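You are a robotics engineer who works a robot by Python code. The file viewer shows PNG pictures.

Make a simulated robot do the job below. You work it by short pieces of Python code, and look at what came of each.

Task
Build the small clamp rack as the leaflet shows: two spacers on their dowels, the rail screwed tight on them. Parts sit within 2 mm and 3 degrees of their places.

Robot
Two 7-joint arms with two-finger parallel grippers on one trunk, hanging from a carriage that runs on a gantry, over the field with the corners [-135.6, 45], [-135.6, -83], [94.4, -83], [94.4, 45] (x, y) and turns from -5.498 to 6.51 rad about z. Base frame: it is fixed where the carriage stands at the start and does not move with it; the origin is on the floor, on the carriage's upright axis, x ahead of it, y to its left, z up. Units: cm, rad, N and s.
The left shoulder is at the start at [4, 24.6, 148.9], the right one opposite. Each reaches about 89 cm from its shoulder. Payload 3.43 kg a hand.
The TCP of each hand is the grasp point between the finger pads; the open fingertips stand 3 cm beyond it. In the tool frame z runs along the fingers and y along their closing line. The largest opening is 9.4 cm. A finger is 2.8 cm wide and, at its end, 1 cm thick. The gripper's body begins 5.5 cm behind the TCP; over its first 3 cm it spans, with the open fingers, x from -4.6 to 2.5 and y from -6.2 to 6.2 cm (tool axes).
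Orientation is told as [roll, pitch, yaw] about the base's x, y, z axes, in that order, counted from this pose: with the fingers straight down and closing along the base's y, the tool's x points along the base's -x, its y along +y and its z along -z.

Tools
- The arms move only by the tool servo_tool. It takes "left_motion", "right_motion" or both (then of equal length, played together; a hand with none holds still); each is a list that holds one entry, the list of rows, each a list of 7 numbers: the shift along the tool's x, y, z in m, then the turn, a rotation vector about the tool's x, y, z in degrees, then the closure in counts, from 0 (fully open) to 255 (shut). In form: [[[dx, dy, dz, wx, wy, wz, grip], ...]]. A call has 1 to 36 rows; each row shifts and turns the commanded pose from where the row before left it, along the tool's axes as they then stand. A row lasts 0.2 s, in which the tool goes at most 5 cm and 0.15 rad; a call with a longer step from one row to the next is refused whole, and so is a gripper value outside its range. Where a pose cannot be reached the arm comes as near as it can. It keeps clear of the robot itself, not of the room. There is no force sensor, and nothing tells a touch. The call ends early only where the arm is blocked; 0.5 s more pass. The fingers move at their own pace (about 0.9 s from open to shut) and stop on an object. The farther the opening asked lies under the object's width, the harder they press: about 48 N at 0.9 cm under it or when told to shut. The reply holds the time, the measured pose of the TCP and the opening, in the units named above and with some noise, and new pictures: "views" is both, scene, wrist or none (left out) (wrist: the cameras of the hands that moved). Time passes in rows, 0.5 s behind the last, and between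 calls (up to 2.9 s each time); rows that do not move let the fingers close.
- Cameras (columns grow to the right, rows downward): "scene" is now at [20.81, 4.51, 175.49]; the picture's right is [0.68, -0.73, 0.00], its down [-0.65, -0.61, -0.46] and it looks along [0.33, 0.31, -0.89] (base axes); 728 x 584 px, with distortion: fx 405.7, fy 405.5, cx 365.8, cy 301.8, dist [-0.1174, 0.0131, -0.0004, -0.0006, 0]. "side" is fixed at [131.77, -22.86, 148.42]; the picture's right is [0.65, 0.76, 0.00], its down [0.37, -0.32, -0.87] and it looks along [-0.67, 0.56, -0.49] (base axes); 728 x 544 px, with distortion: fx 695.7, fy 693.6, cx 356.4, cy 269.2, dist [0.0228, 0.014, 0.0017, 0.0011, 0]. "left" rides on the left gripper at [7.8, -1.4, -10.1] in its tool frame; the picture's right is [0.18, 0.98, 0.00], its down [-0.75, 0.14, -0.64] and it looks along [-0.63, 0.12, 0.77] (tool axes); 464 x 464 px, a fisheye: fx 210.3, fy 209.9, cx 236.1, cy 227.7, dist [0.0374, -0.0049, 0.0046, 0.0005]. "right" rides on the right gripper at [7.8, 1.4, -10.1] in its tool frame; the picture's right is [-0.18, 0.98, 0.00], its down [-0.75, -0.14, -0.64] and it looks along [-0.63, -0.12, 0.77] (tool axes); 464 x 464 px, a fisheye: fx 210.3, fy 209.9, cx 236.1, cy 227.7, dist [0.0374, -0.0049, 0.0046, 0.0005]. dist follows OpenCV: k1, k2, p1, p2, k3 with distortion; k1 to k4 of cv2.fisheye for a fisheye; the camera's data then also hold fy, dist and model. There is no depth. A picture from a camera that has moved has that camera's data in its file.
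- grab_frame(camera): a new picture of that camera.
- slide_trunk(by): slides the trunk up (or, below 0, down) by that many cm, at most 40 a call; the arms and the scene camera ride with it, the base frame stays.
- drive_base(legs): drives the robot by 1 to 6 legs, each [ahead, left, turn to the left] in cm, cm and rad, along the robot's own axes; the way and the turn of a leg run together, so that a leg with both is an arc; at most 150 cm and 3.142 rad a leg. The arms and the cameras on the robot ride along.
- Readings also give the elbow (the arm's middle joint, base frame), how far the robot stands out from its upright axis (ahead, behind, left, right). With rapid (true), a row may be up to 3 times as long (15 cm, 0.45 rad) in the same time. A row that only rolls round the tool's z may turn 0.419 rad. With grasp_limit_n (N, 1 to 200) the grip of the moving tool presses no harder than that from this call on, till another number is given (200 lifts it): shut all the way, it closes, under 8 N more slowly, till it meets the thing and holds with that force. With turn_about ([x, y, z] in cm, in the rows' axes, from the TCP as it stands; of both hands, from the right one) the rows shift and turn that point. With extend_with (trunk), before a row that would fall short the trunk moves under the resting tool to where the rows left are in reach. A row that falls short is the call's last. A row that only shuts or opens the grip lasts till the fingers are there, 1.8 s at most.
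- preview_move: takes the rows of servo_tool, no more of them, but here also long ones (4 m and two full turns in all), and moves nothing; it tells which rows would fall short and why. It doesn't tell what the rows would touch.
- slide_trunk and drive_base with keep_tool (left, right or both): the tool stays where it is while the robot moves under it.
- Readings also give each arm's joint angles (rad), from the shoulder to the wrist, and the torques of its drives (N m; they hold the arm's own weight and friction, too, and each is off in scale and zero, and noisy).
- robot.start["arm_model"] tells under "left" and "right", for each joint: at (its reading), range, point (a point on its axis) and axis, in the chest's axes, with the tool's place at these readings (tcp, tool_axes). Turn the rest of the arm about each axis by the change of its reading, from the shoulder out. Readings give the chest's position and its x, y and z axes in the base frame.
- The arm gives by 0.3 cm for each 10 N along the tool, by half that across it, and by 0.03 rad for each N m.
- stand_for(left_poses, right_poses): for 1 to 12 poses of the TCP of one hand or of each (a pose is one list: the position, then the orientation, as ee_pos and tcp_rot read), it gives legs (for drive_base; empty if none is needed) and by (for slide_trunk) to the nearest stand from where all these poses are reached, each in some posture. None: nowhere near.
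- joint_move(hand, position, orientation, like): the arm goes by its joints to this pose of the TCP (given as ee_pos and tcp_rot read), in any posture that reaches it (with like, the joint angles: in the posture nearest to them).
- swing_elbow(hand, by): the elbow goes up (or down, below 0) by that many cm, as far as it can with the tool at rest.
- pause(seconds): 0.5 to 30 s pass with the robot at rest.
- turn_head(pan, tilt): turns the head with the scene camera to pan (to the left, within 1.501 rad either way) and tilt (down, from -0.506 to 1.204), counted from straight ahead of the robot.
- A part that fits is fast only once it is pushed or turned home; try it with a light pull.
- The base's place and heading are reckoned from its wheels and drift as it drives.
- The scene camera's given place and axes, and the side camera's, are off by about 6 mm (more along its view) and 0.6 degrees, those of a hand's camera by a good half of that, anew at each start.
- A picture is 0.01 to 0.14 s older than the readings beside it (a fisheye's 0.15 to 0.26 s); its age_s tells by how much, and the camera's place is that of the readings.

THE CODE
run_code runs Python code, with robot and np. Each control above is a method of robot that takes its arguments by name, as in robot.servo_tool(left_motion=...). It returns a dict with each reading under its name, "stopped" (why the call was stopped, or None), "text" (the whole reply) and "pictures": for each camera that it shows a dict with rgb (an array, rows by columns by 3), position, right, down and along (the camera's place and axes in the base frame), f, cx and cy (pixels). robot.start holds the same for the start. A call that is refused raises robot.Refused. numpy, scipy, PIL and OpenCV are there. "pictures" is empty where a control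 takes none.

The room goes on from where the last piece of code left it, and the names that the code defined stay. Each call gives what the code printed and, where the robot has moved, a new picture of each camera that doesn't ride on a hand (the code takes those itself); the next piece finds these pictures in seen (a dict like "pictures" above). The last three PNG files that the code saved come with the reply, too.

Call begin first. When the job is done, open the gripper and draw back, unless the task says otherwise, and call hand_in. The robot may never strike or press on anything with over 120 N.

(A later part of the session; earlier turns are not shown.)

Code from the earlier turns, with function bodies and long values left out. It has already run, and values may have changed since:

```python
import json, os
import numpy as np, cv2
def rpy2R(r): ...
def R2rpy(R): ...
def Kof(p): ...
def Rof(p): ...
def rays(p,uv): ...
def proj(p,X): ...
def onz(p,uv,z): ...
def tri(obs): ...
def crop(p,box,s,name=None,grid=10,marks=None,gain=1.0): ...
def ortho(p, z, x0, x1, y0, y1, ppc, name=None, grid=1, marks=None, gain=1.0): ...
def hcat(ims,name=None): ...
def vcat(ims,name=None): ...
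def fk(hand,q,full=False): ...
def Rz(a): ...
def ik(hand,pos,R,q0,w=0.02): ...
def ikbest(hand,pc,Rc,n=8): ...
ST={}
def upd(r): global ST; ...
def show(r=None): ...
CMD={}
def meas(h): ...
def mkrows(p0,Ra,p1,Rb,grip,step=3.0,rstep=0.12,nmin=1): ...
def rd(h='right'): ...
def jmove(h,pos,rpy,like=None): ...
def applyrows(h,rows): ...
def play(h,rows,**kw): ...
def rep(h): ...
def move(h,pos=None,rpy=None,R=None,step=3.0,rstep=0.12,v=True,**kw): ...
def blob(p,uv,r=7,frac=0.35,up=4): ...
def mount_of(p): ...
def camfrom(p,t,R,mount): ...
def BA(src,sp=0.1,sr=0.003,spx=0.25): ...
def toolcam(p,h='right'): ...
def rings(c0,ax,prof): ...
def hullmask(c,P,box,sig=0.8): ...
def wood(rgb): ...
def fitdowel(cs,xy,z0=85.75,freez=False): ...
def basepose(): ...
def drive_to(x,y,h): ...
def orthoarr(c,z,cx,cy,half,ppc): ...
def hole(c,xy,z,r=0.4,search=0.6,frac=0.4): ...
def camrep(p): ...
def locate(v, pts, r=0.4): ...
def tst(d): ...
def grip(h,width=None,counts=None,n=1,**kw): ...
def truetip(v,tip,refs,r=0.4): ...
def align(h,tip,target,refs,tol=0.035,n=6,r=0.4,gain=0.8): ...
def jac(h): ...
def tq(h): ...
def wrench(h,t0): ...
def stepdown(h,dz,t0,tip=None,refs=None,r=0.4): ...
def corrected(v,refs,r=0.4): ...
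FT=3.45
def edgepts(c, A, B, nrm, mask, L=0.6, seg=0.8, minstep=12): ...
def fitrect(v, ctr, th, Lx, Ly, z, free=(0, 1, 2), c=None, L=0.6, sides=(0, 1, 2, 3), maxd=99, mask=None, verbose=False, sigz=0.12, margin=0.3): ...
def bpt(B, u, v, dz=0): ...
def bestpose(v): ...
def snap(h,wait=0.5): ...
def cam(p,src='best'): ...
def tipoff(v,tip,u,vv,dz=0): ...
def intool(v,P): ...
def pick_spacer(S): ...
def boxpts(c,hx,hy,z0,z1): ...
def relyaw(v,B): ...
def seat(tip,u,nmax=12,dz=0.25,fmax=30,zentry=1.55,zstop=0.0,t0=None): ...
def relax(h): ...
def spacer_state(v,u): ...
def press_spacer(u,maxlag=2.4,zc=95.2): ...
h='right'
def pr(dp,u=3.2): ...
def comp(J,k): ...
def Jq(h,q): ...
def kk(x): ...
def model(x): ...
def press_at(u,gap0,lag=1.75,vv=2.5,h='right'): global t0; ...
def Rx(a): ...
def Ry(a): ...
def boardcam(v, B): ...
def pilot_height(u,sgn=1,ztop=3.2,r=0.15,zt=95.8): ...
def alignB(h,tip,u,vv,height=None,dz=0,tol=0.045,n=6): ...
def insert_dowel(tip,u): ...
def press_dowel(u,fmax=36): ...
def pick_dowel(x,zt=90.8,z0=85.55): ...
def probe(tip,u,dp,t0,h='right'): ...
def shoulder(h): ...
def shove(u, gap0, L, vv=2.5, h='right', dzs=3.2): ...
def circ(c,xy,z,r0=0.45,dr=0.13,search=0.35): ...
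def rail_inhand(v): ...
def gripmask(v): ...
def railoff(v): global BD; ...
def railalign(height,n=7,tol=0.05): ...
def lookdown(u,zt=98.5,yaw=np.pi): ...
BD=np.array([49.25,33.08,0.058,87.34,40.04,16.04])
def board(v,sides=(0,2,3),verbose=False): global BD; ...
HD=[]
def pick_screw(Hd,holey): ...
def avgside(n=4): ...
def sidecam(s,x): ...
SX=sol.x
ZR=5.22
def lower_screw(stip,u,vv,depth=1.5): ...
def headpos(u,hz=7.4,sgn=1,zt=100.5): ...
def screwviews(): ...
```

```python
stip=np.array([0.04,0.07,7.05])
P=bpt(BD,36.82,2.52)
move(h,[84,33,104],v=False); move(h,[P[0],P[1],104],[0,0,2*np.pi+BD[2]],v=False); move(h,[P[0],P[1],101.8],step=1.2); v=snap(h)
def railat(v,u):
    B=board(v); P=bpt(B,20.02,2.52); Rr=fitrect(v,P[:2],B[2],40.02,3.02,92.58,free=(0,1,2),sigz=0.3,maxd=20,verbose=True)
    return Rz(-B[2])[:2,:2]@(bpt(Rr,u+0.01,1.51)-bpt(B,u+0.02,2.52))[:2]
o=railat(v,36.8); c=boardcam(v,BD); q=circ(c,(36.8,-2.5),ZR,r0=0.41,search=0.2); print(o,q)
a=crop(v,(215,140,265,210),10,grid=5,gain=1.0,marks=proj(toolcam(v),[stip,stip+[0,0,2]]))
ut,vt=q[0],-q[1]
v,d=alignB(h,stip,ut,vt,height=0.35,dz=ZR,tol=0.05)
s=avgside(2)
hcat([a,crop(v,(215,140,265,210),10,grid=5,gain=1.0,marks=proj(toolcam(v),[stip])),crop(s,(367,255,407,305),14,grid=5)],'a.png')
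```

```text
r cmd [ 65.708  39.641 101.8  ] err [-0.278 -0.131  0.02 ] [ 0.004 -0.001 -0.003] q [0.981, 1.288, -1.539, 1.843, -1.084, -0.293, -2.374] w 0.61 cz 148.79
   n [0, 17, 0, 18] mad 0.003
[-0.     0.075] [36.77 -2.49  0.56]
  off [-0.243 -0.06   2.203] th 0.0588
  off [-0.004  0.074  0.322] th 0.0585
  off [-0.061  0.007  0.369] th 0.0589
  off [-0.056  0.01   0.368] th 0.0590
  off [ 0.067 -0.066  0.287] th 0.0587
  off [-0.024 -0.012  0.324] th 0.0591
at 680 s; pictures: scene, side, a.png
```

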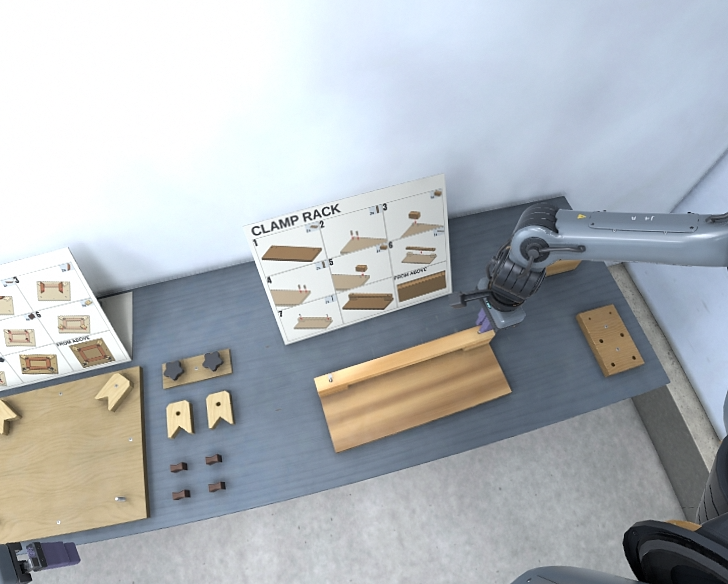

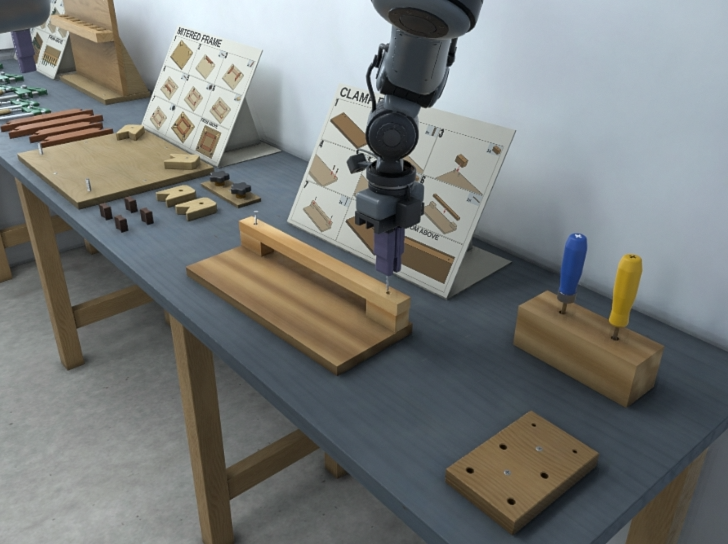

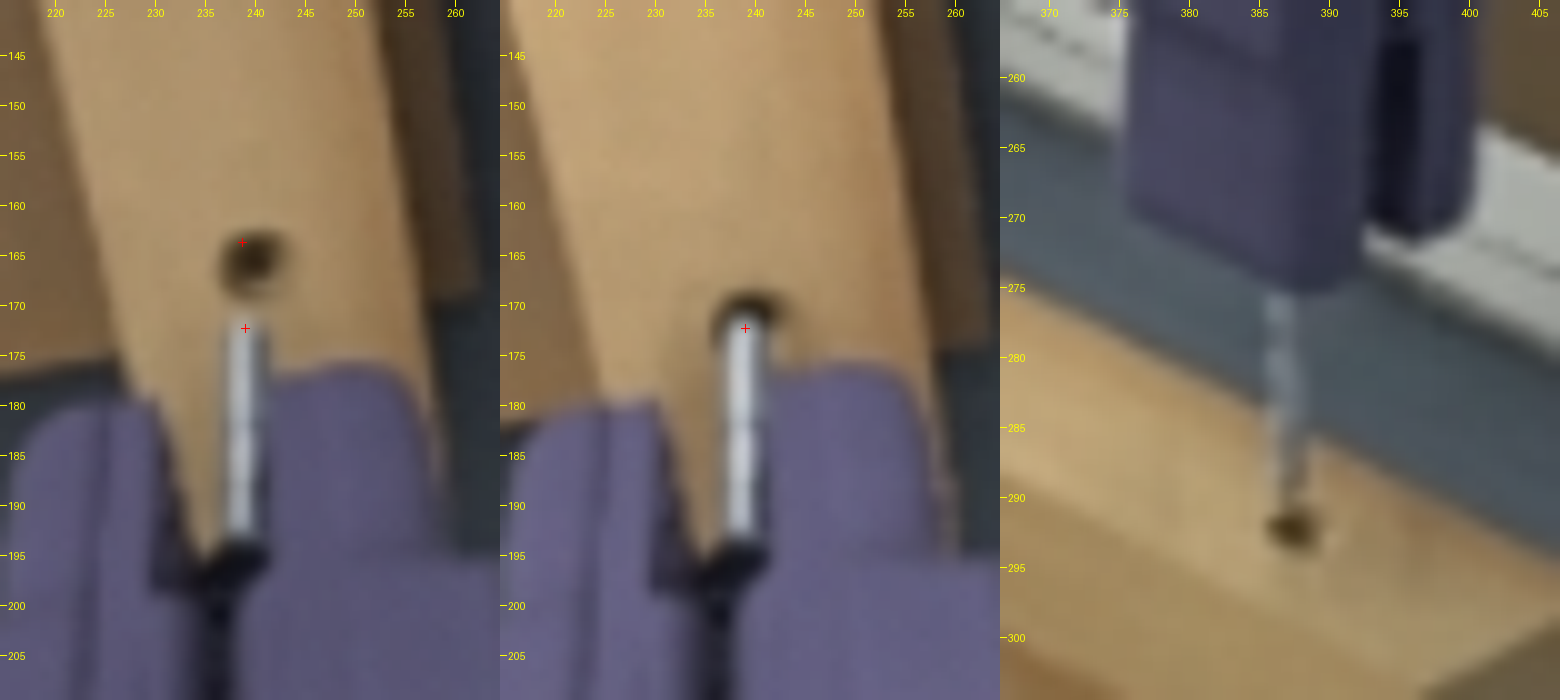

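```python
v,d=alignB(h,stip,36.87,2.45,height=0.3,dz=ZR,tol=0.05,n=4)
d=lower_screw(stip,36.86,2.45,depth=1.6)
if d[2]<-1.2:
    os.rename('a.png','b.png')
    grip(h,2.5); move(h,CMD[h][0]+[0,0,3],step=1.5,v=False); grip(h,7.0)
    XR=headpos(36.8,hz=7.6,sgn=-1)
```

```text
off [-0.133 -0.064  0.323] th 0.0593
  off [0.047 0.062 0.314] th 0.0592
  off [ 0.025 -0.052  0.306] th 0.0589
  off [ 0.043 -0.061  0.283] th 0.0589
  off [ 0.027 -0.048  0.038] F [ 1.6 -1.3 -0.3] lag 0.00
  off [ 0.041 -0.08  -0.211] F [ 1.7 -0.5 -1. ] lag 0.05
  off [-0.028 -0.056 -0.561] F [ 2.5 -2.7  0.5] lag 0.00
  off [ 0.026  0.02  -0.873] F [ 2.  -1.9 -0.2] lag -0.01
  off [ 0.05  -0.019 -1.246] F [ 2.6 -1.9 -0.2] lag -0.08
  off [ 0.008  0.011 -1.5  ] F [ 2.4 -2.5  0.1] lag -0.04
  off [-0.038  0.082 -1.692] F [ 1.8 -1.9 -0.2] lag 0.07
right grip 187 -> 2.5
right grip 65 -> 6.94
    [49.295 33.212  0.058] [36.67  -2.23   0.715]
    rail at hole off [0.09  0.088]
    [49.332 33.149  0.057] [36.85  -2.28   0.726]
    rail at hole off [0.093 0.12 ]
head in board frame [36.638 -2.225  7.943] [0.34, 0.27]
at 697 s; pictures: scene, side, b.png, a.png
```

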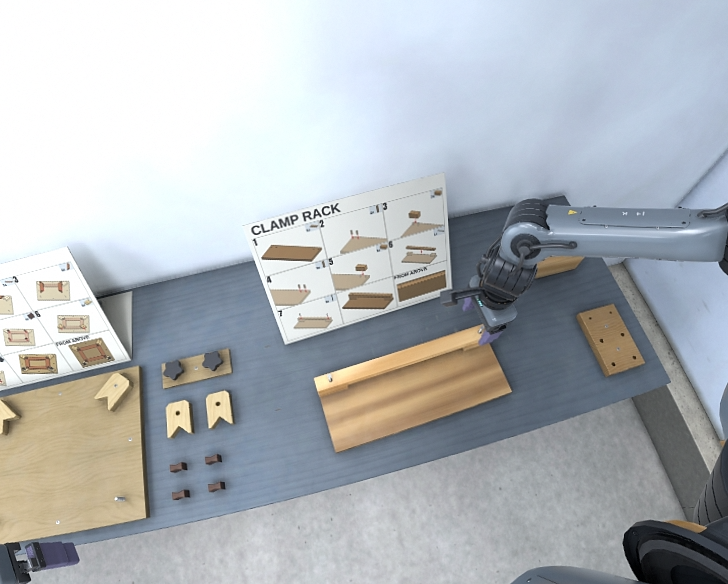

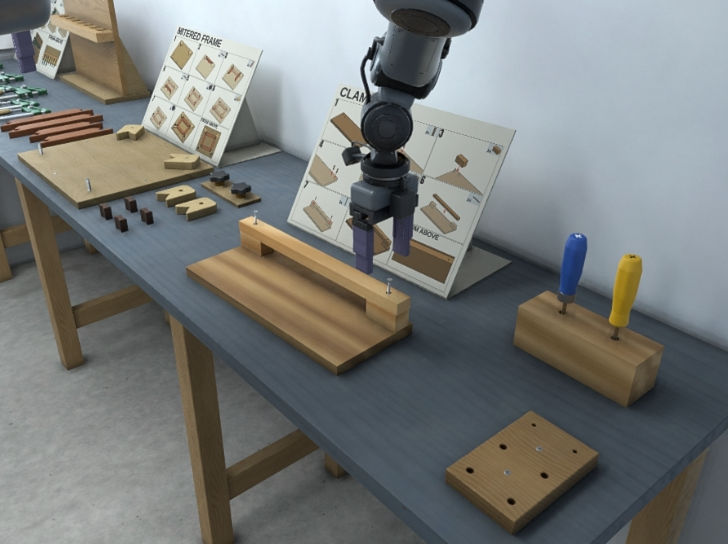

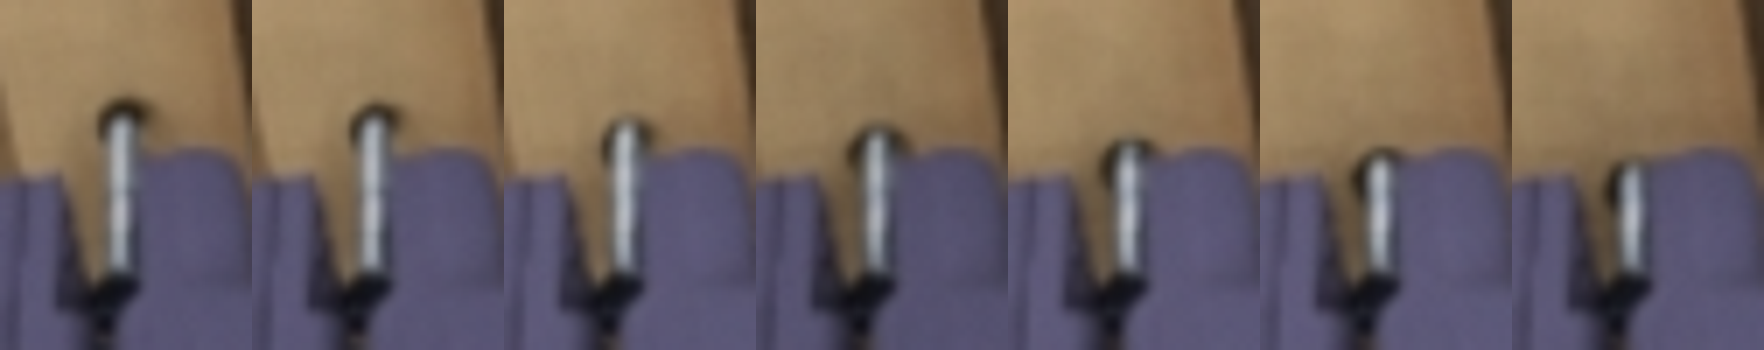

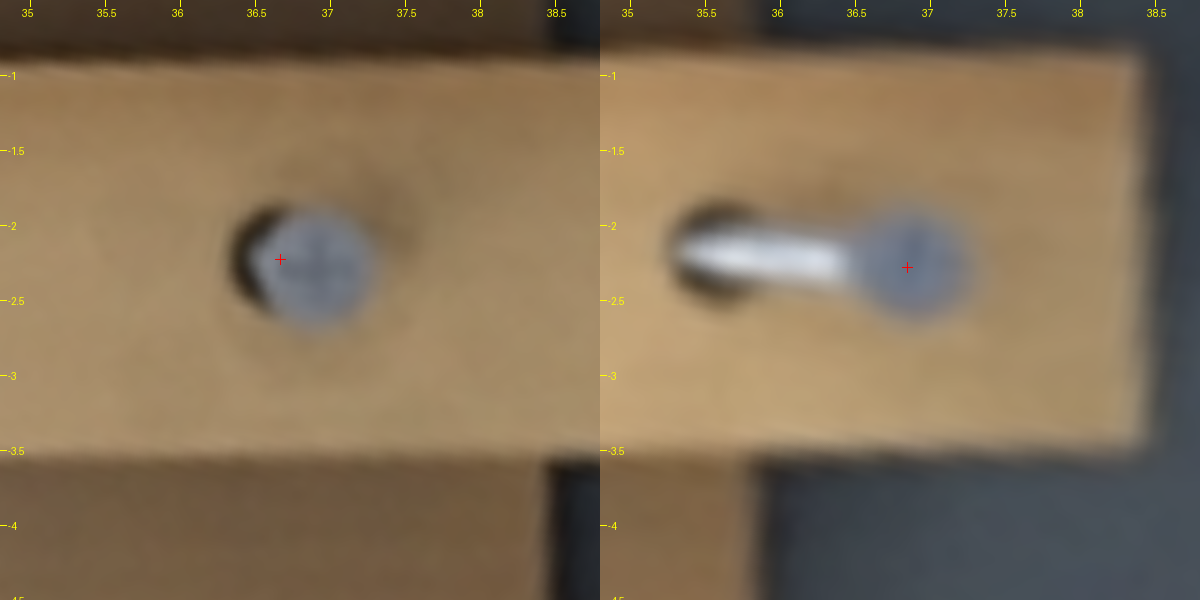

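```python
def bpose(u,vv,z): P=bpt(BD,u+0.02,vv+0.02); return np.array([P[0],P[1],z])
yaw0=2*np.pi+BD[2]
move(h,bpose(42.6,2.5,100.5),[0,0,yaw0],v=False); grip(h,counts=255,grasp_limit_n=200)
move(h,bpose(42.3,2.5,93.3),step=1.5,v=False); t0=tq(h); ims=[]
for i in range(8):
    move(h,CMD[h][0]-0.2*np.array([np.cos(BD[2]),np.sin(BD[2]),0]),v=False); v=snap(h); d,B=tipoff(v,[0,0,FT],40,2.5)
    P=bpt(B,20.02,2.52); Rr=fitrect(v,P[:2],B[2],40.02,3.02,92.58,free=(0,1,2),sigz=0.3,maxd=20,mask=np.zeros((464,464),bool) if False else None)
    print('tip from board end',d,'F',np.round(wrench(h,t0)[:3],1),'board',B[:3],'err',np.round(v['best'][0]-CMD[h][0],2))
    if CMD[h][0][0]<bpose(41.25,2.5,0)[0]: break
s=avgside(2); hcat([crop(v,(180,90,300,230),5,gain=1.2),crop(s,(365,270,435,340),10,grid=5)],'a.png')
```

```text
right grip 255 -> 0.0
tip from board end [ 2.011 -0.102  2.351] F [-0.1  1.5 -0.8] board [49.322 33.218  0.058] err [-0.11 -0.13 -0.16]
tip from board end [ 1.754 -0.085  2.415] F [-0.3  1.4 -0.9] board [49.272 33.086  0.058] err [-0.21 -0.24 -0.09]
tip from board end [1.586 0.005 2.589] F [-0.5  0.8 -0.3] board [49.428 33.059  0.058] err [-0.03 -0.16  0.08]
tip from board end [ 1.436 -0.026  2.397] F [-0.6  1.8 -0.8] board [49.283 33.122  0.058] err [-0.12 -0.12 -0.11]
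tip from board end [ 1.378 -0.057  2.416] F [-3.8  2.2 -1.5] board [49.264 33.072  0.059] err [-0.01 -0.18 -0.09]
tip from board end [ 1.364 -0.101  2.537] F [-4.7  1.3 -0.6] board [49.159 33.157  0.063] err [ 0.03 -0.06  0.03]
tip from board end [ 1.338 -0.058  2.527] F [-5.2 -0.2  1.5] board [49.122 33.078  0.063] err [ 0.17 -0.08  0.02]
at 708 s; pictures: scene, side, a.png
```

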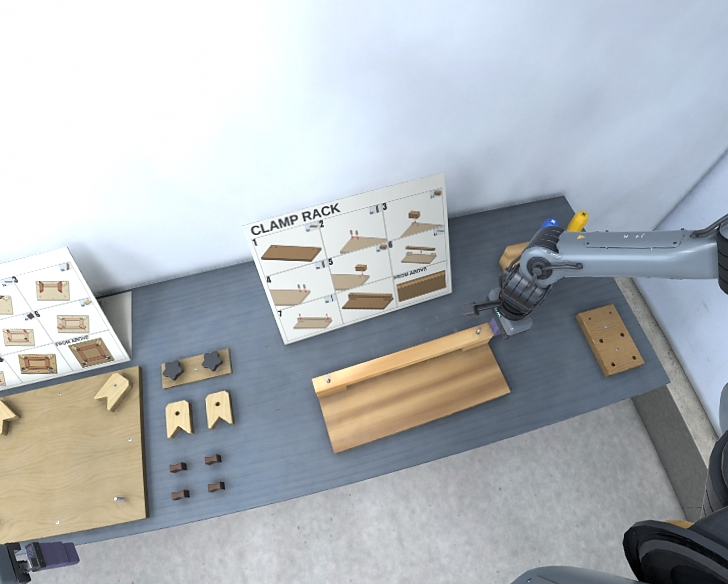

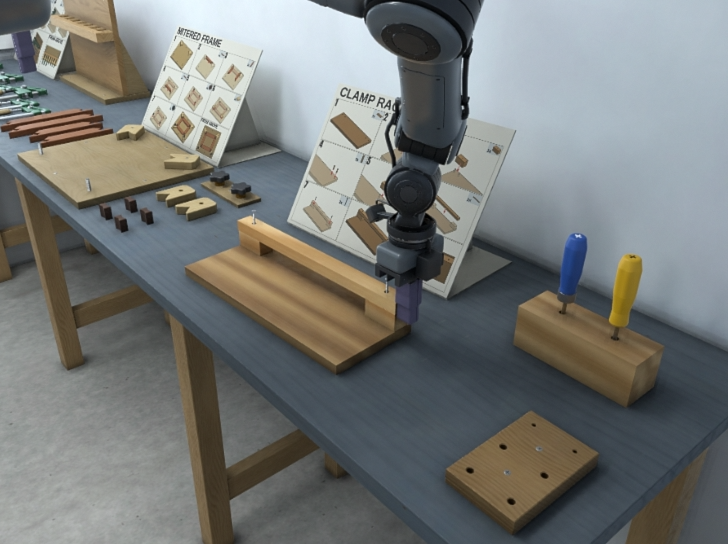

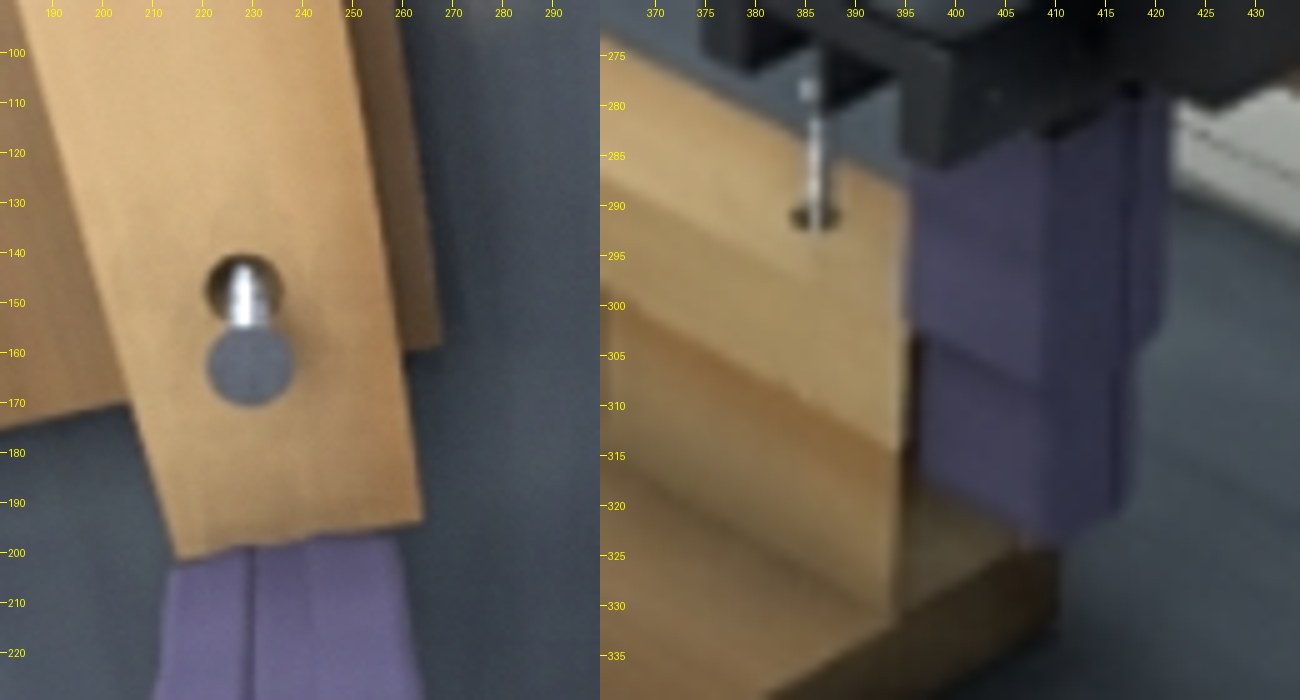

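```python
move(h,CMD[h][0]+[1.0,0,0],v=False); move(h,CMD[h][0]+[0,0,7.5],step=2,v=False); grip(h,5.0)
def pinch(u,yaw):
    move(h,bpose(u,2.5,100.5),[0,0,yaw+BD[2]],v=False); v=snap(h); board(v)
    move(h,bpose(u,2.5,92.9),[0,0,yaw+BD[2]],step=1.5,v=False)
    for i in range(3):
        v=snap(h); d,B=tipoff(v,[0,0.01,FT],u,2.5); print('  fingers off',d,relyaw(v,B))
        if abs(d[1])<0.07: break
        move(h,CMD[h][0]-[0,0.7*d[1],0],v=False)
    grip(h,3.6); grip(h,counts=255,grasp_limit_n=15); v=snap(h); grip(h,3.6); grip(h,5.0)
    move(h,CMD[h][0]+[0,0,7.6],step=2,v=False)
pinch(36.0,2*np.pi)
move(h,bpose(20,2.5,101),[0,0,1.5*np.pi],v=False)
pinch(4.0,np.pi)
grip(h,7.0,grasp_limit_n=200)
XL=headpos(3.2,hz=7.6); os.rename('a.png','b.png')
move(h,bpose(20,3.5,101),[0,0,1.5*np.pi],v=False)
XR=headpos(36.8,hz=7.6,sgn=-1)
```

```text
right grip 119 -> 5.0
  fingers off [-0.269 -0.166  2.043] -0.0006125155694012285
  fingers off [-0.209  0.039  2.038] -0.000842034095458466
right grip 157 -> 3.6
right grip 255 -> 3.42
right grip 157 -> 3.92
right grip 119 -> 5.01
  fingers off [ 0.108 -0.214  2.132] 0.00830795562736597
  fingers off [-0.042 -0.079  2.043] 0.009018179427060957
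  fingers off [0.041 0.065 2.112] 0.008005945822069371
right grip 157 -> 3.85
right grip 255 -> 3.44
right grip 157 -> 3.9
right grip 119 -> 5.02
right grip 65 -> 7.01
    [48.931 33.17   0.064] [ 3.135 -2.558  0.77 ]
    rail at hole off [-0.033 -0.002]
    [49.004 33.034  0.058] [ 3.174 -2.512  0.795]
    rail at hole off [-0.071  0.046]
head in board frame [ 3.127 -2.531  7.519] [0.33, 0.26]
    [48.997 33.129  0.059] [36.605 -2.289  0.797]
    rail at hole off [0.015 0.023]
    [48.983 33.249  0.06 ] [36.657 -2.377  0.753]
    rail at hole off [0.016 0.002]
head in board frame [36.596 -2.325  7.698] [0.63, 0.51]
at 749 s; pictures: scene, side, b.png, a.png
```

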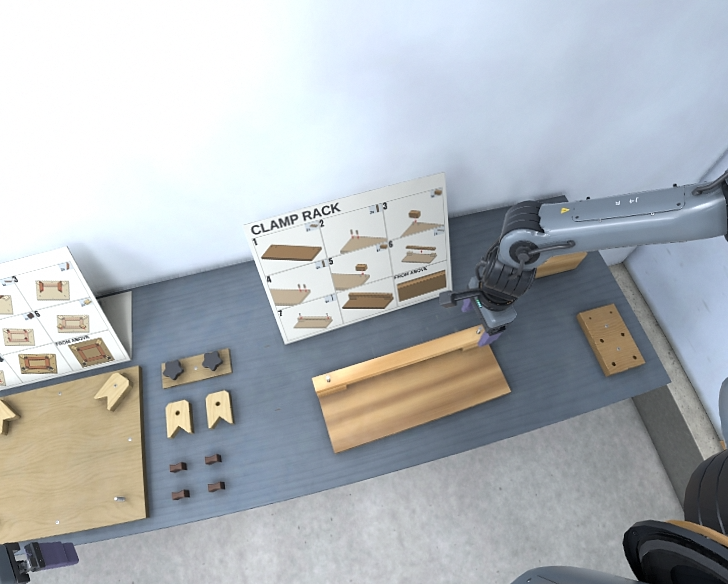

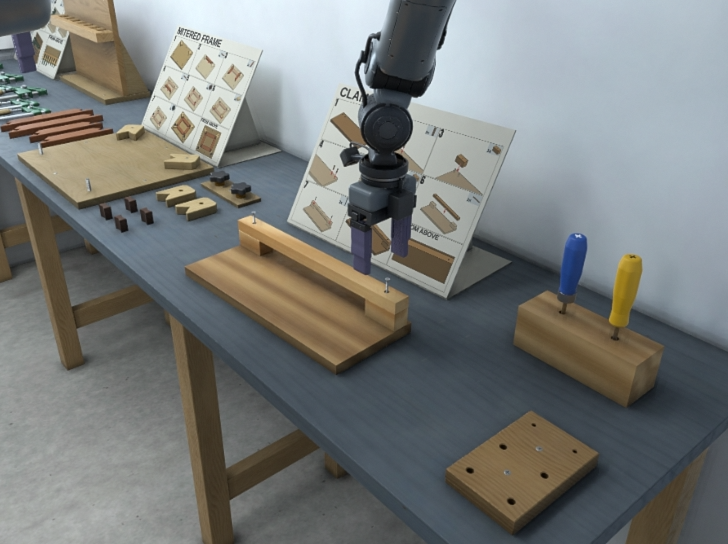

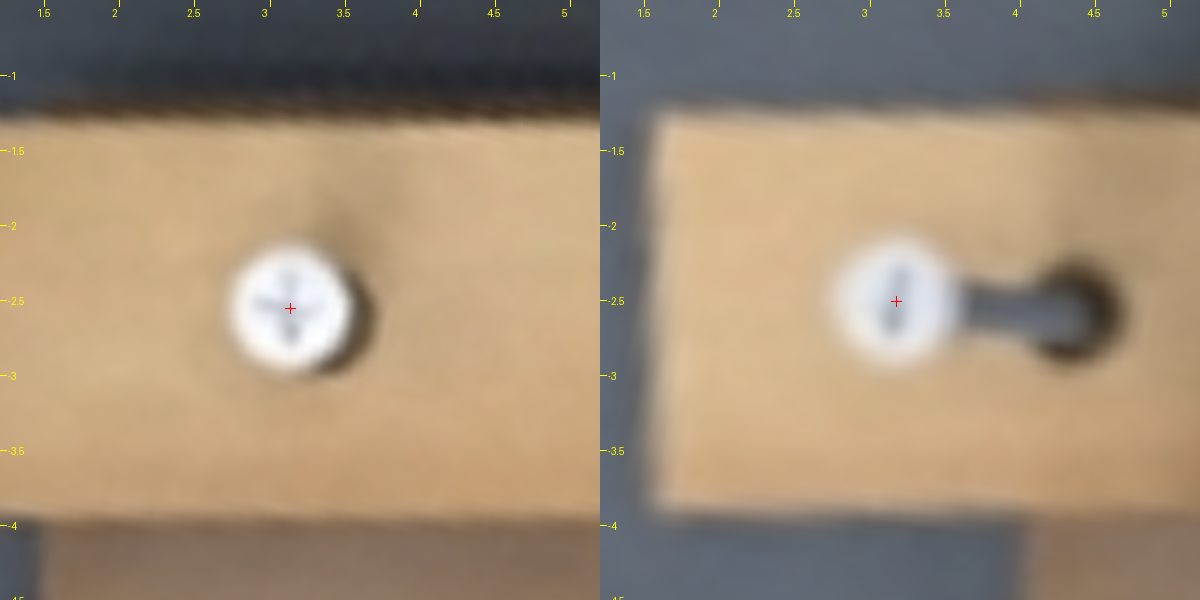

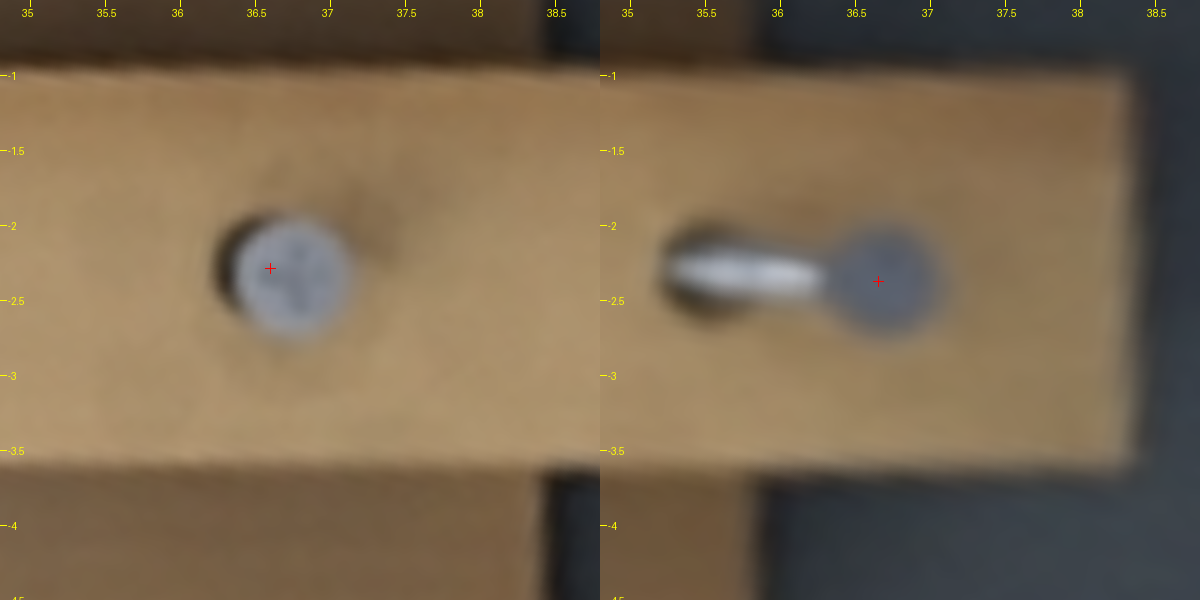

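```python
move(h,[68,37,106],v=False); move(h,[80,36,106],[0,0,1.5*np.pi],v=False); move(h,[86,38,104],[0,0,np.pi],v=False); grip(h,9.4)
move(h,[86,40,104],[0,0,np.pi/2+0.1],v=False)
move(h,[86,47,98],R=Rx(0.6)@rpy2R([0,0,np.pi/2+0.1])); v1=snap(h)
s=avgside()
hcat([crop(v1,(130,90,330,280),5,grid=20,gain=1.3),crop(s,(545,225,655,345),8,gain=1.2)],'a.png')
```

```text
right grip 0 -> 9.37
r cmd [86. 47. 98.] err [ 0.09  0.03 -0.05] [-0.003  0.002  0.004] q [1.091, 1.51, -2.161, 1.548, 0.061, -0.222, 1.792] w 9.37 cz 148.82
at 763 s; pictures: scene, side, a.png
```

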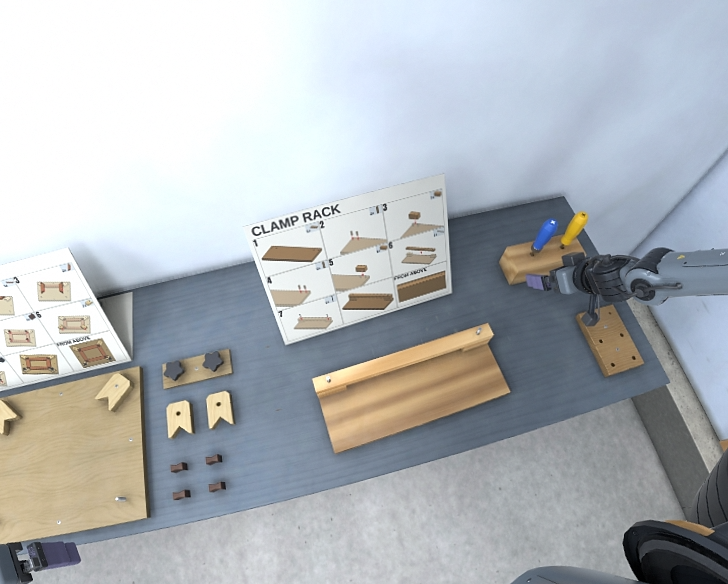

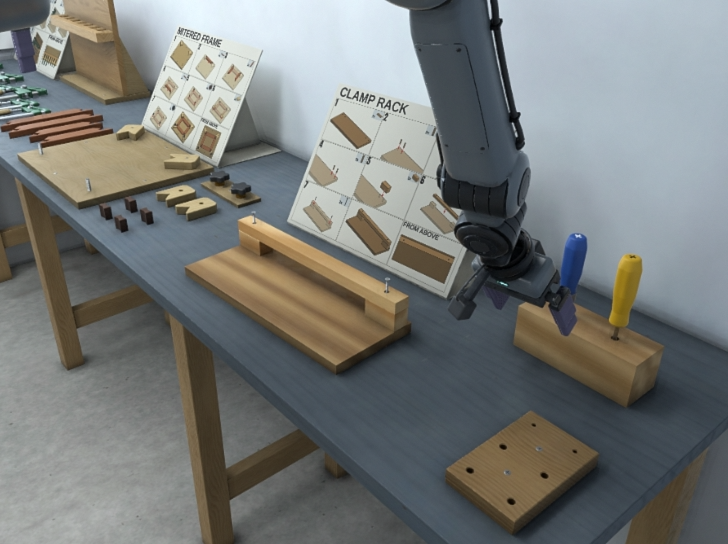

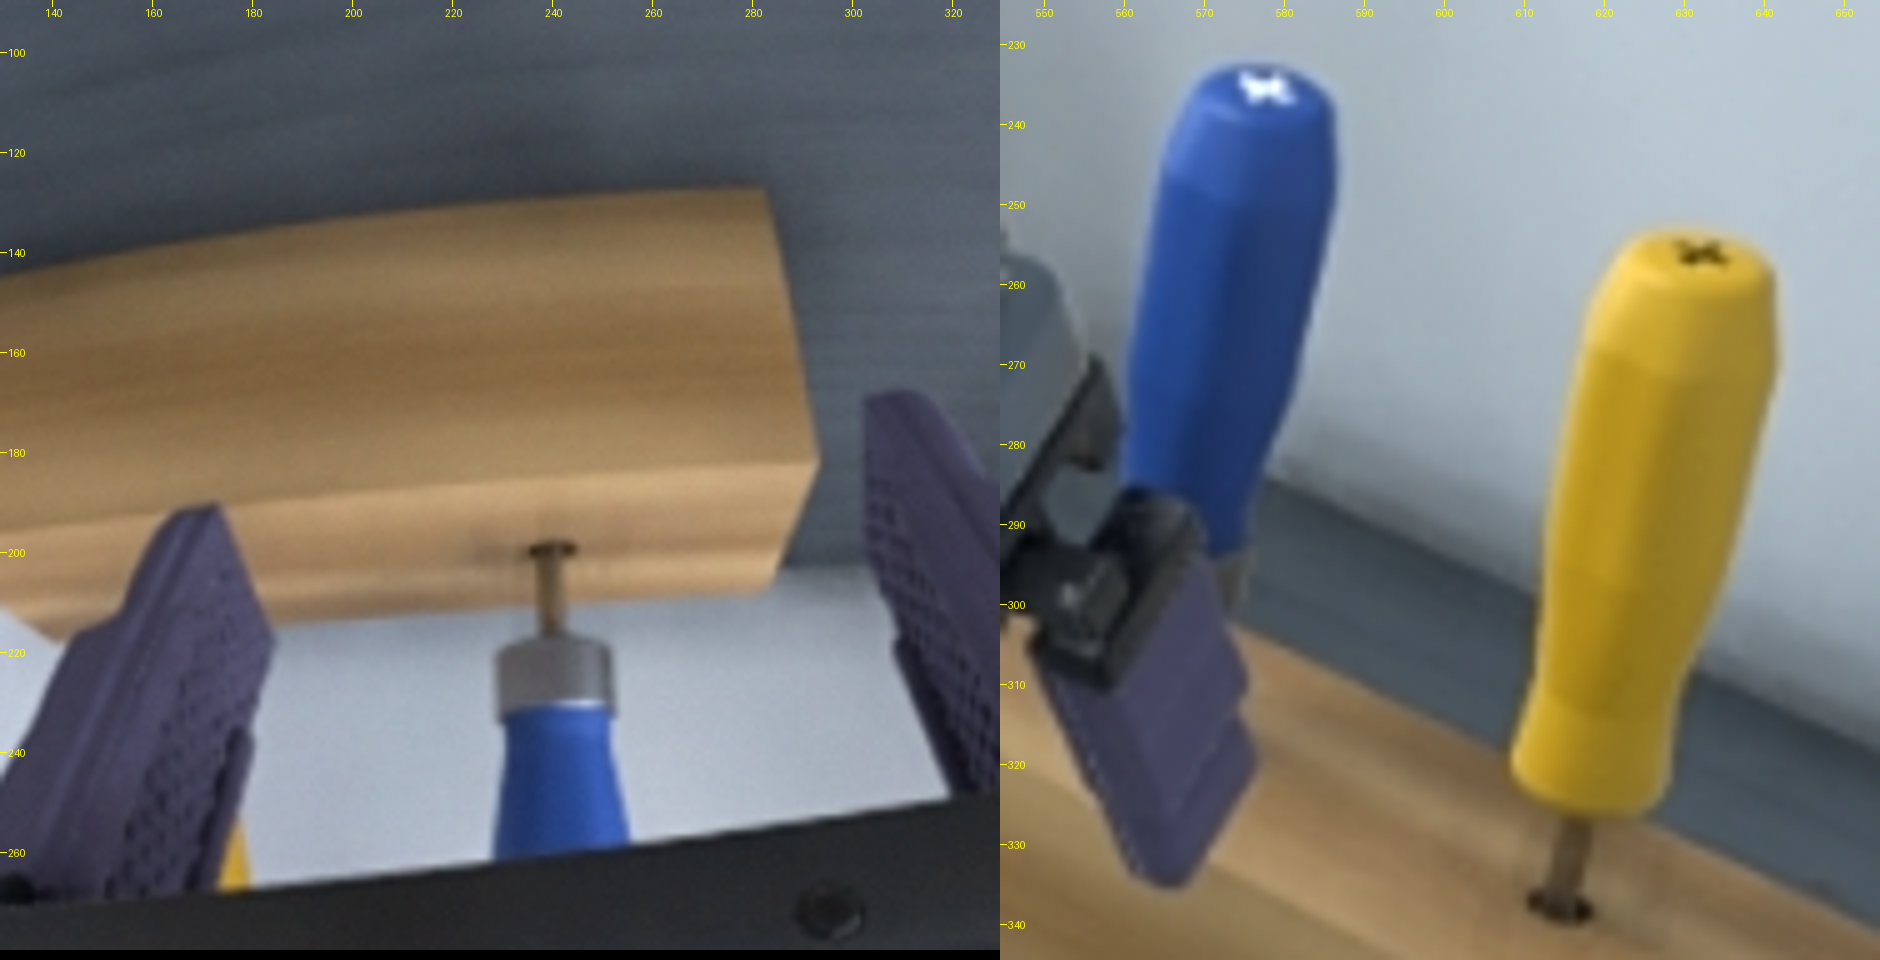

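```python
move(h,[86,40,104],[0,0,np.pi/2+0.1],v=False); move(h,[84,42,111],[0,0,np.pi/2+0.3],v=False)
DV=[]
for p_,o in(([85,54,111],[0,0,np.pi/2]),([78,56.3,111],[0,0,np.pi]),([87,55.2,111],[0,0,np.pi])):
    move(h,p_,o); DV.append(snap(h))
hcat([ortho(cam(v),105.2,82,90,51,59,75,gain=1.5) for v in DV],'a.png')
hcat([ortho(cam(v),92.5,82,90,51,59,75,gain=1.5) for v in [v1,DV[0],DV[2]]],'b.png')
```

```text
r cmd [ 85.  54. 111.] err [-0.11 -0.03  0.01] [-0.002  0.002  0.   ] q [1.428, 1.279, -1.773, 1.107, -1.248, 0.115, 1.766] w 9.37 cz 148.77
r cmd [ 78.   56.3 111. ] err [-0.31 -0.1  -0.11] [-0.002  0.001  0.008] q [1.525, 1.155, -1.918, 1.152, -1.208, 0.141, 0.365] w 9.37 cz 149.01
r cmd [ 87.   55.2 111. ] err [-0.18 -0.18  0.21] [-0.004  0.003  0.004] q [1.511, 1.225, -1.939, 0.979, -1.204, 0.216, 0.141] w 9.37 cz 149.01
at 773 s; pictures: scene, side, a.png, b.png
```

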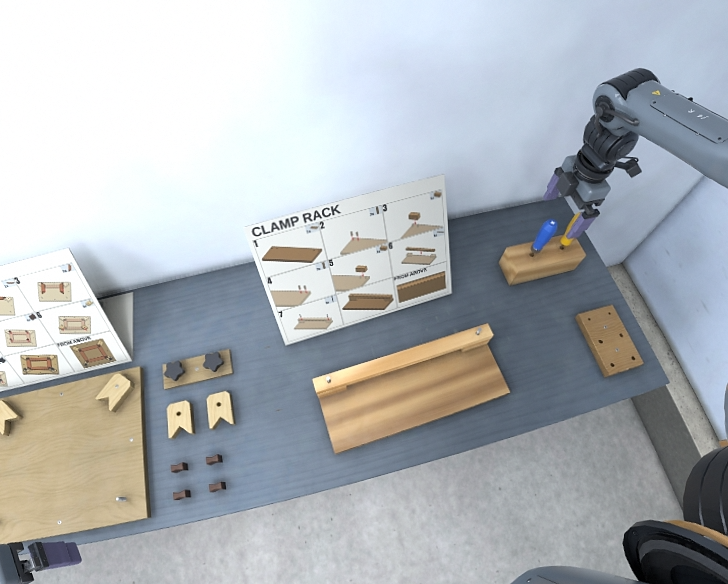

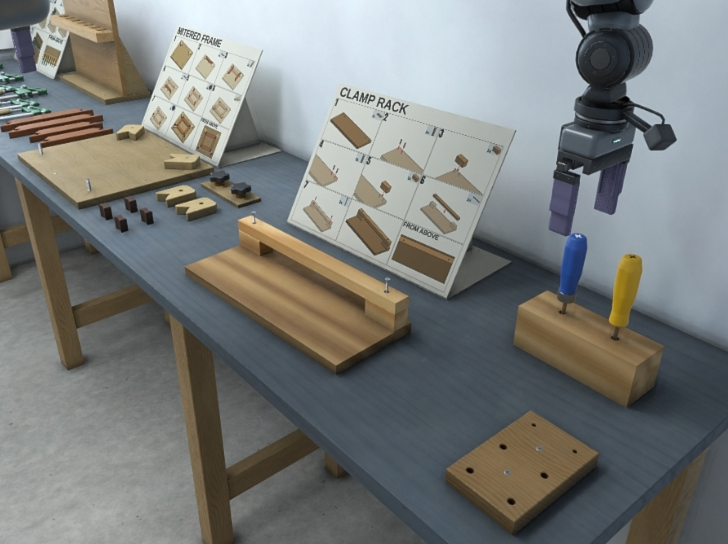

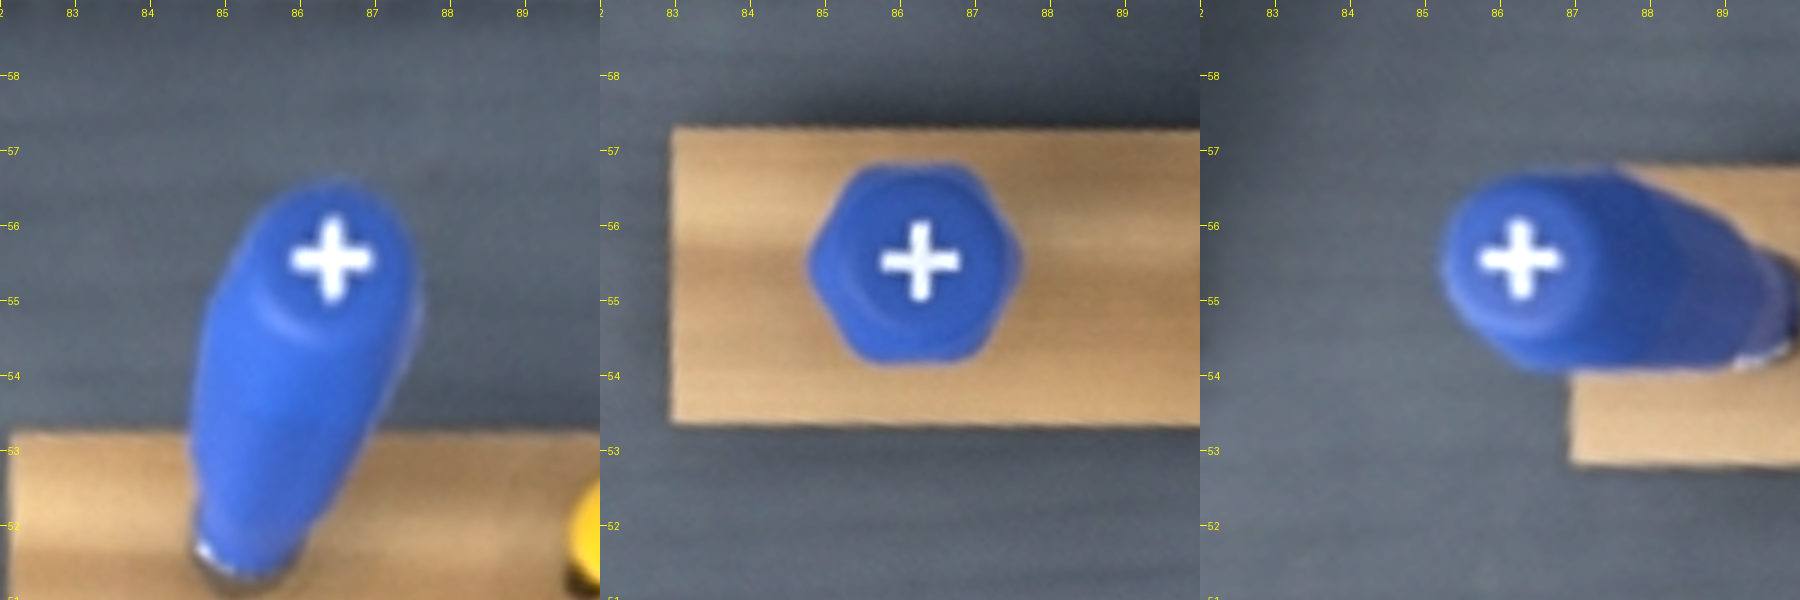

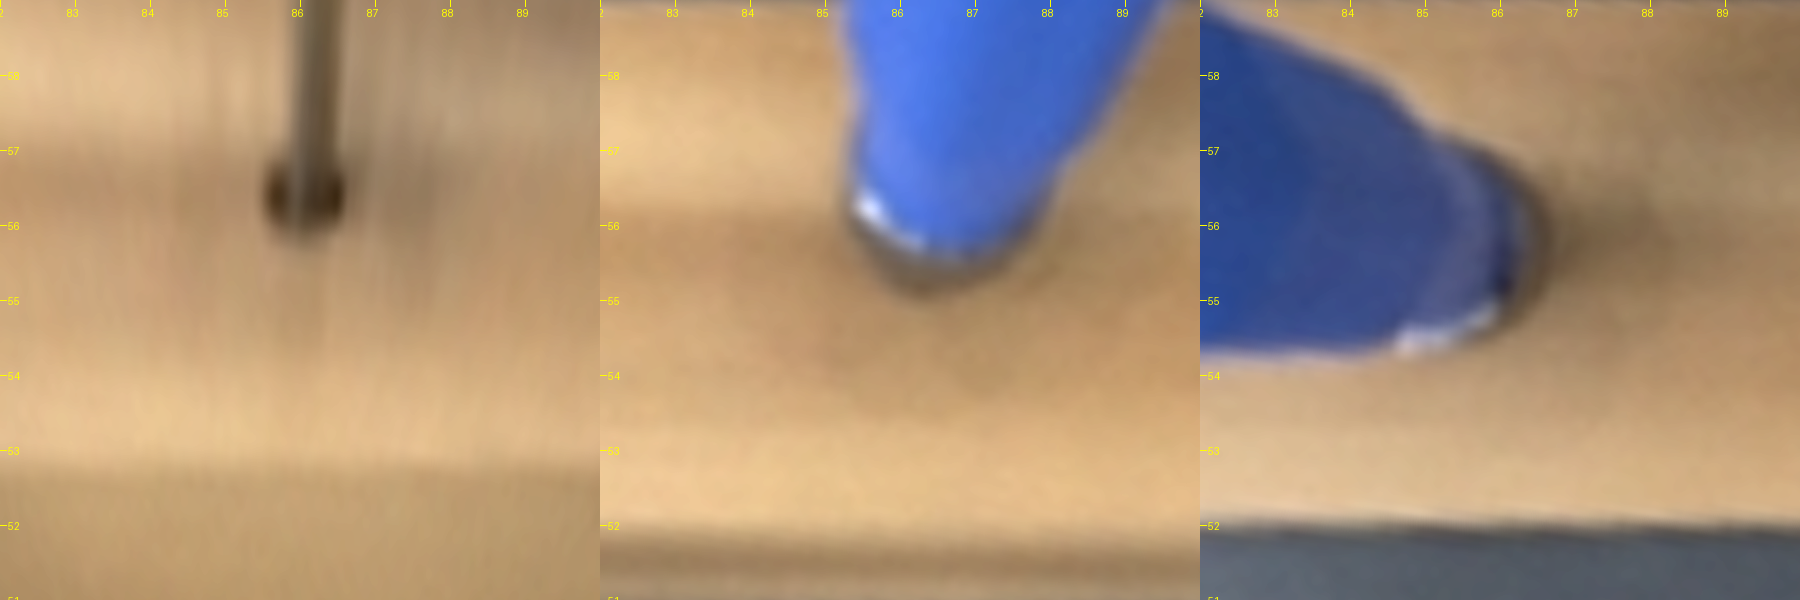

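```python
def cross(c,xy,z):
    a,X,Y=orthoarr(c,z,xy[0],xy[1],1.0,40); w=np.clip(a[...,0]-np.percentile(a[...,0],40)-40,0,None); w[np.hypot(X-xy[0],Y-xy[1])>0.95]=0
    return np.array([(w*X).sum()/w.sum(),(w*Y).sum()/w.sum()])
obs=[(cam(v),proj(cam(v),np.r_[cross(cam(v),(86.33,55.53),105.2),105.2])[0]) for v in DV]
TOP,e=tri(obs); print(TOP,e)
grip(h,5.6)
move(h,[TOP[0]-0.03,TOP[1]-0.05,108.8],[0,0,np.pi],v=False); move(h,[TOP[0]-0.03,TOP[1]-0.05,105.5],step=1.5)
for i in range(4):
    v=snap(h); q=cross(cam(v),TOP,TOP[2]); it=intool(v,np.r_[q,TOP[2]]); print(q,it); e=it[:2]-[0.03,-0.05]
    if np.abs(e).max()<0.06: break
    move(h,CMD[h][0]+CMD[h][1]@np.r_[0.7*e,0],v=False)
a=crop(v,(170,130,310,270),5,gain=1.4,marks=proj(toolcam(v),[[0,0,z] for z in(0.35,3,6,9,12)]))
move(h,CMD[h][0]-[0,0,4.7],step=1.2); v=snap(h); s=avgside(2)
hcat([a,crop(v,(170,130,310,270),5,gain=1.4,marks=proj(toolcam(v),[[0,0,z] for z in(0.35,3,6,8)]))],'a.png')
```

```text
[ 86.332  55.51  105.317] [0.92, 0.93, 0.26]
right grip 103 -> 5.61
r cmd [ 86.302  55.46  105.5  ] err [-0.152 -0.14   0.05 ] [-0.002  0.001  0.004] q [1.435, 1.138, -2.065, 0.92, -1.028, 0.312, 0.227] w 5.61 cz 148.73
[86.471 55.536] [ 0.363 -0.133  0.146]
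[86.317 55.531] [ 0.157 -0.019  0.074]
[86.34  55.527] [ 0.017 -0.057  0.231]
r cmd [ 86.623  55.497 100.8  ] err [-0.243 -0.017 -0.06 ] [-0.003  0.002  0.005] q [1.283, 1.045, -2.056, 0.771, -0.918, 0.389, 0.239] w 5.61 cz 148.71
at 779 s; pictures: scene, side, a.png
```

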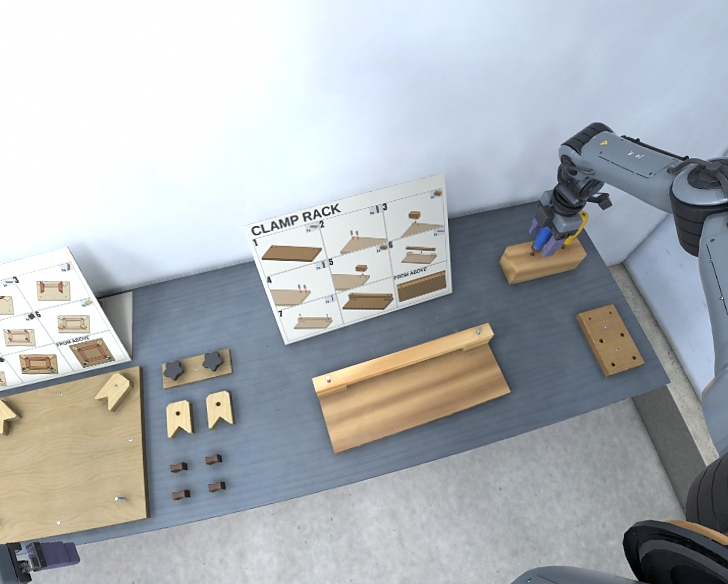

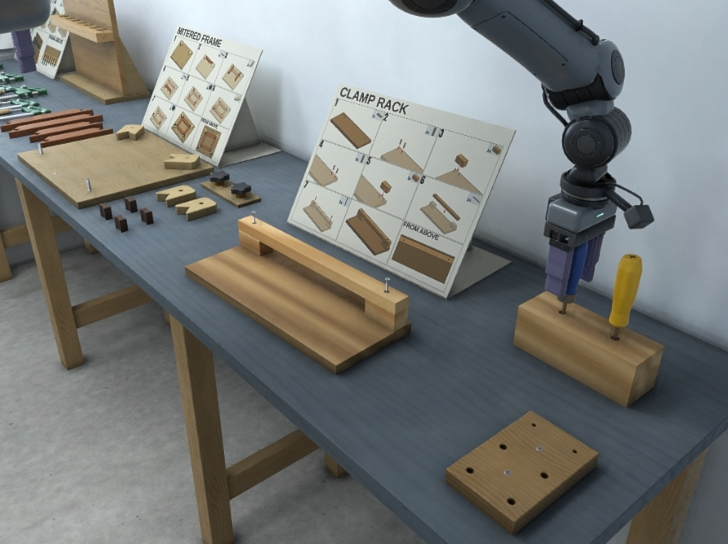

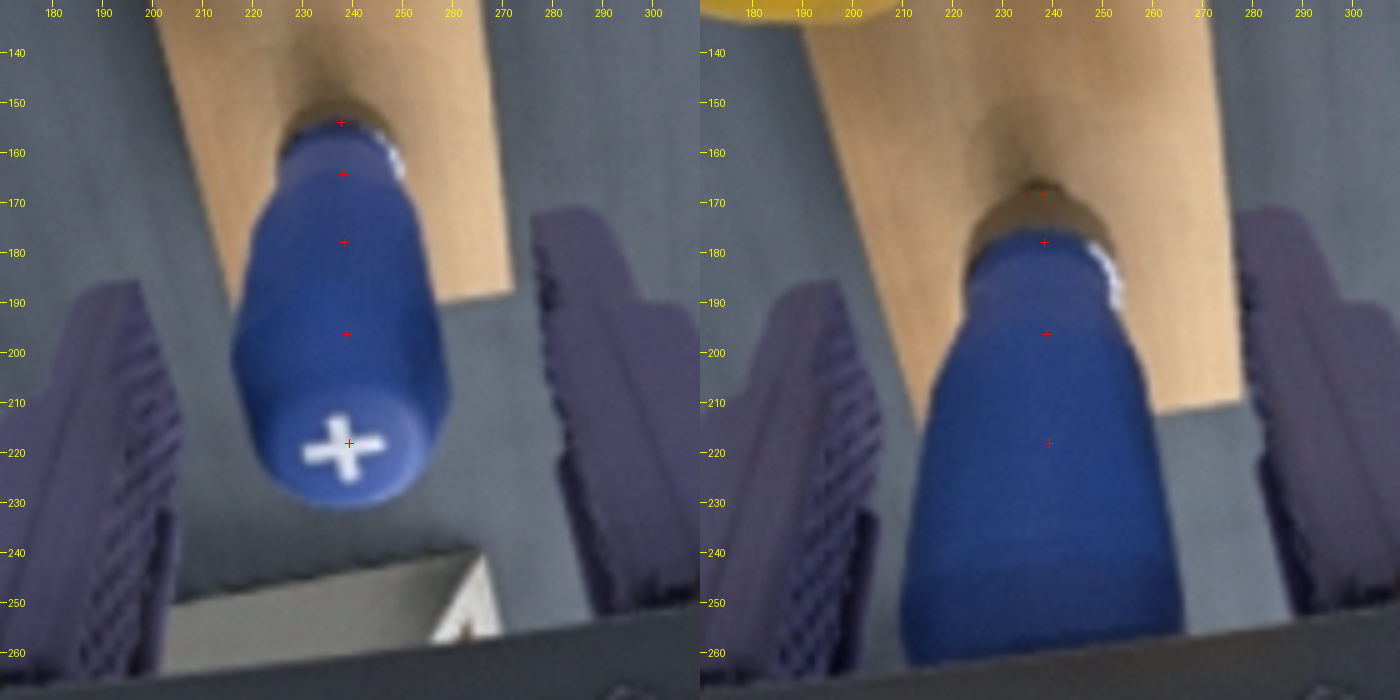

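```python
HOME=(v['best'][0].copy(),v['best'][1].copy(),CMD[h][0].copy()); HOMEV=v; print(HOME[0])
grip(h,3.8); grip(h,counts=255,grasp_limit_n=200); v=snap(h); print(v['best'][0]); HOMEV2=v; t0=tq(h)
for i in range(4):
    move(h,CMD[h][0]+[0,0,2.5],step=0.8,v=False); vv=snap(h); print(vv['best'][0],np.round(wrench(h,t0)[:3],1),vv['w'],ST['right_joint angles'])
s=avgside(3)
hcat([crop(vv,(190,110,290,250),5,gain=1.4,marks=proj(toolcam(v),[[0,0,z] for z in(8,10,12,14,16)])),crop(s,(530,215,610,325),7,gain=1.3)],'a.png')
```

```text
[ 86.362  55.495 100.759]
right grip 152 -> 3.81
right grip 255 -> 2.7
[ 86.335  55.514 100.766]
[ 86.349  55.526 103.317] [-2.1  2.9 -0.2] 2.69 [1.354, 1.098, -2.046, 0.845, -0.981, 0.346, 0.22]
[ 86.483  55.495 105.633] [-3.4  2.6  0.2] 2.69 [1.421, 1.141, -2.037, 0.904, -1.042, 0.307, 0.204]
[ 86.368  55.51  108.199] [-5.   5.1 -0.2] 2.69 [1.485, 1.173, -2.026, 0.941, -1.11, 0.278, 0.185]
[ 86.5    55.447 110.697] [-5.7  7.8 -0.5] 2.69 [1.548, 1.203, -2.012, 0.974, -1.178, 0.25, 0.166]
at 788 s; pictures: scene, side, a.png
```

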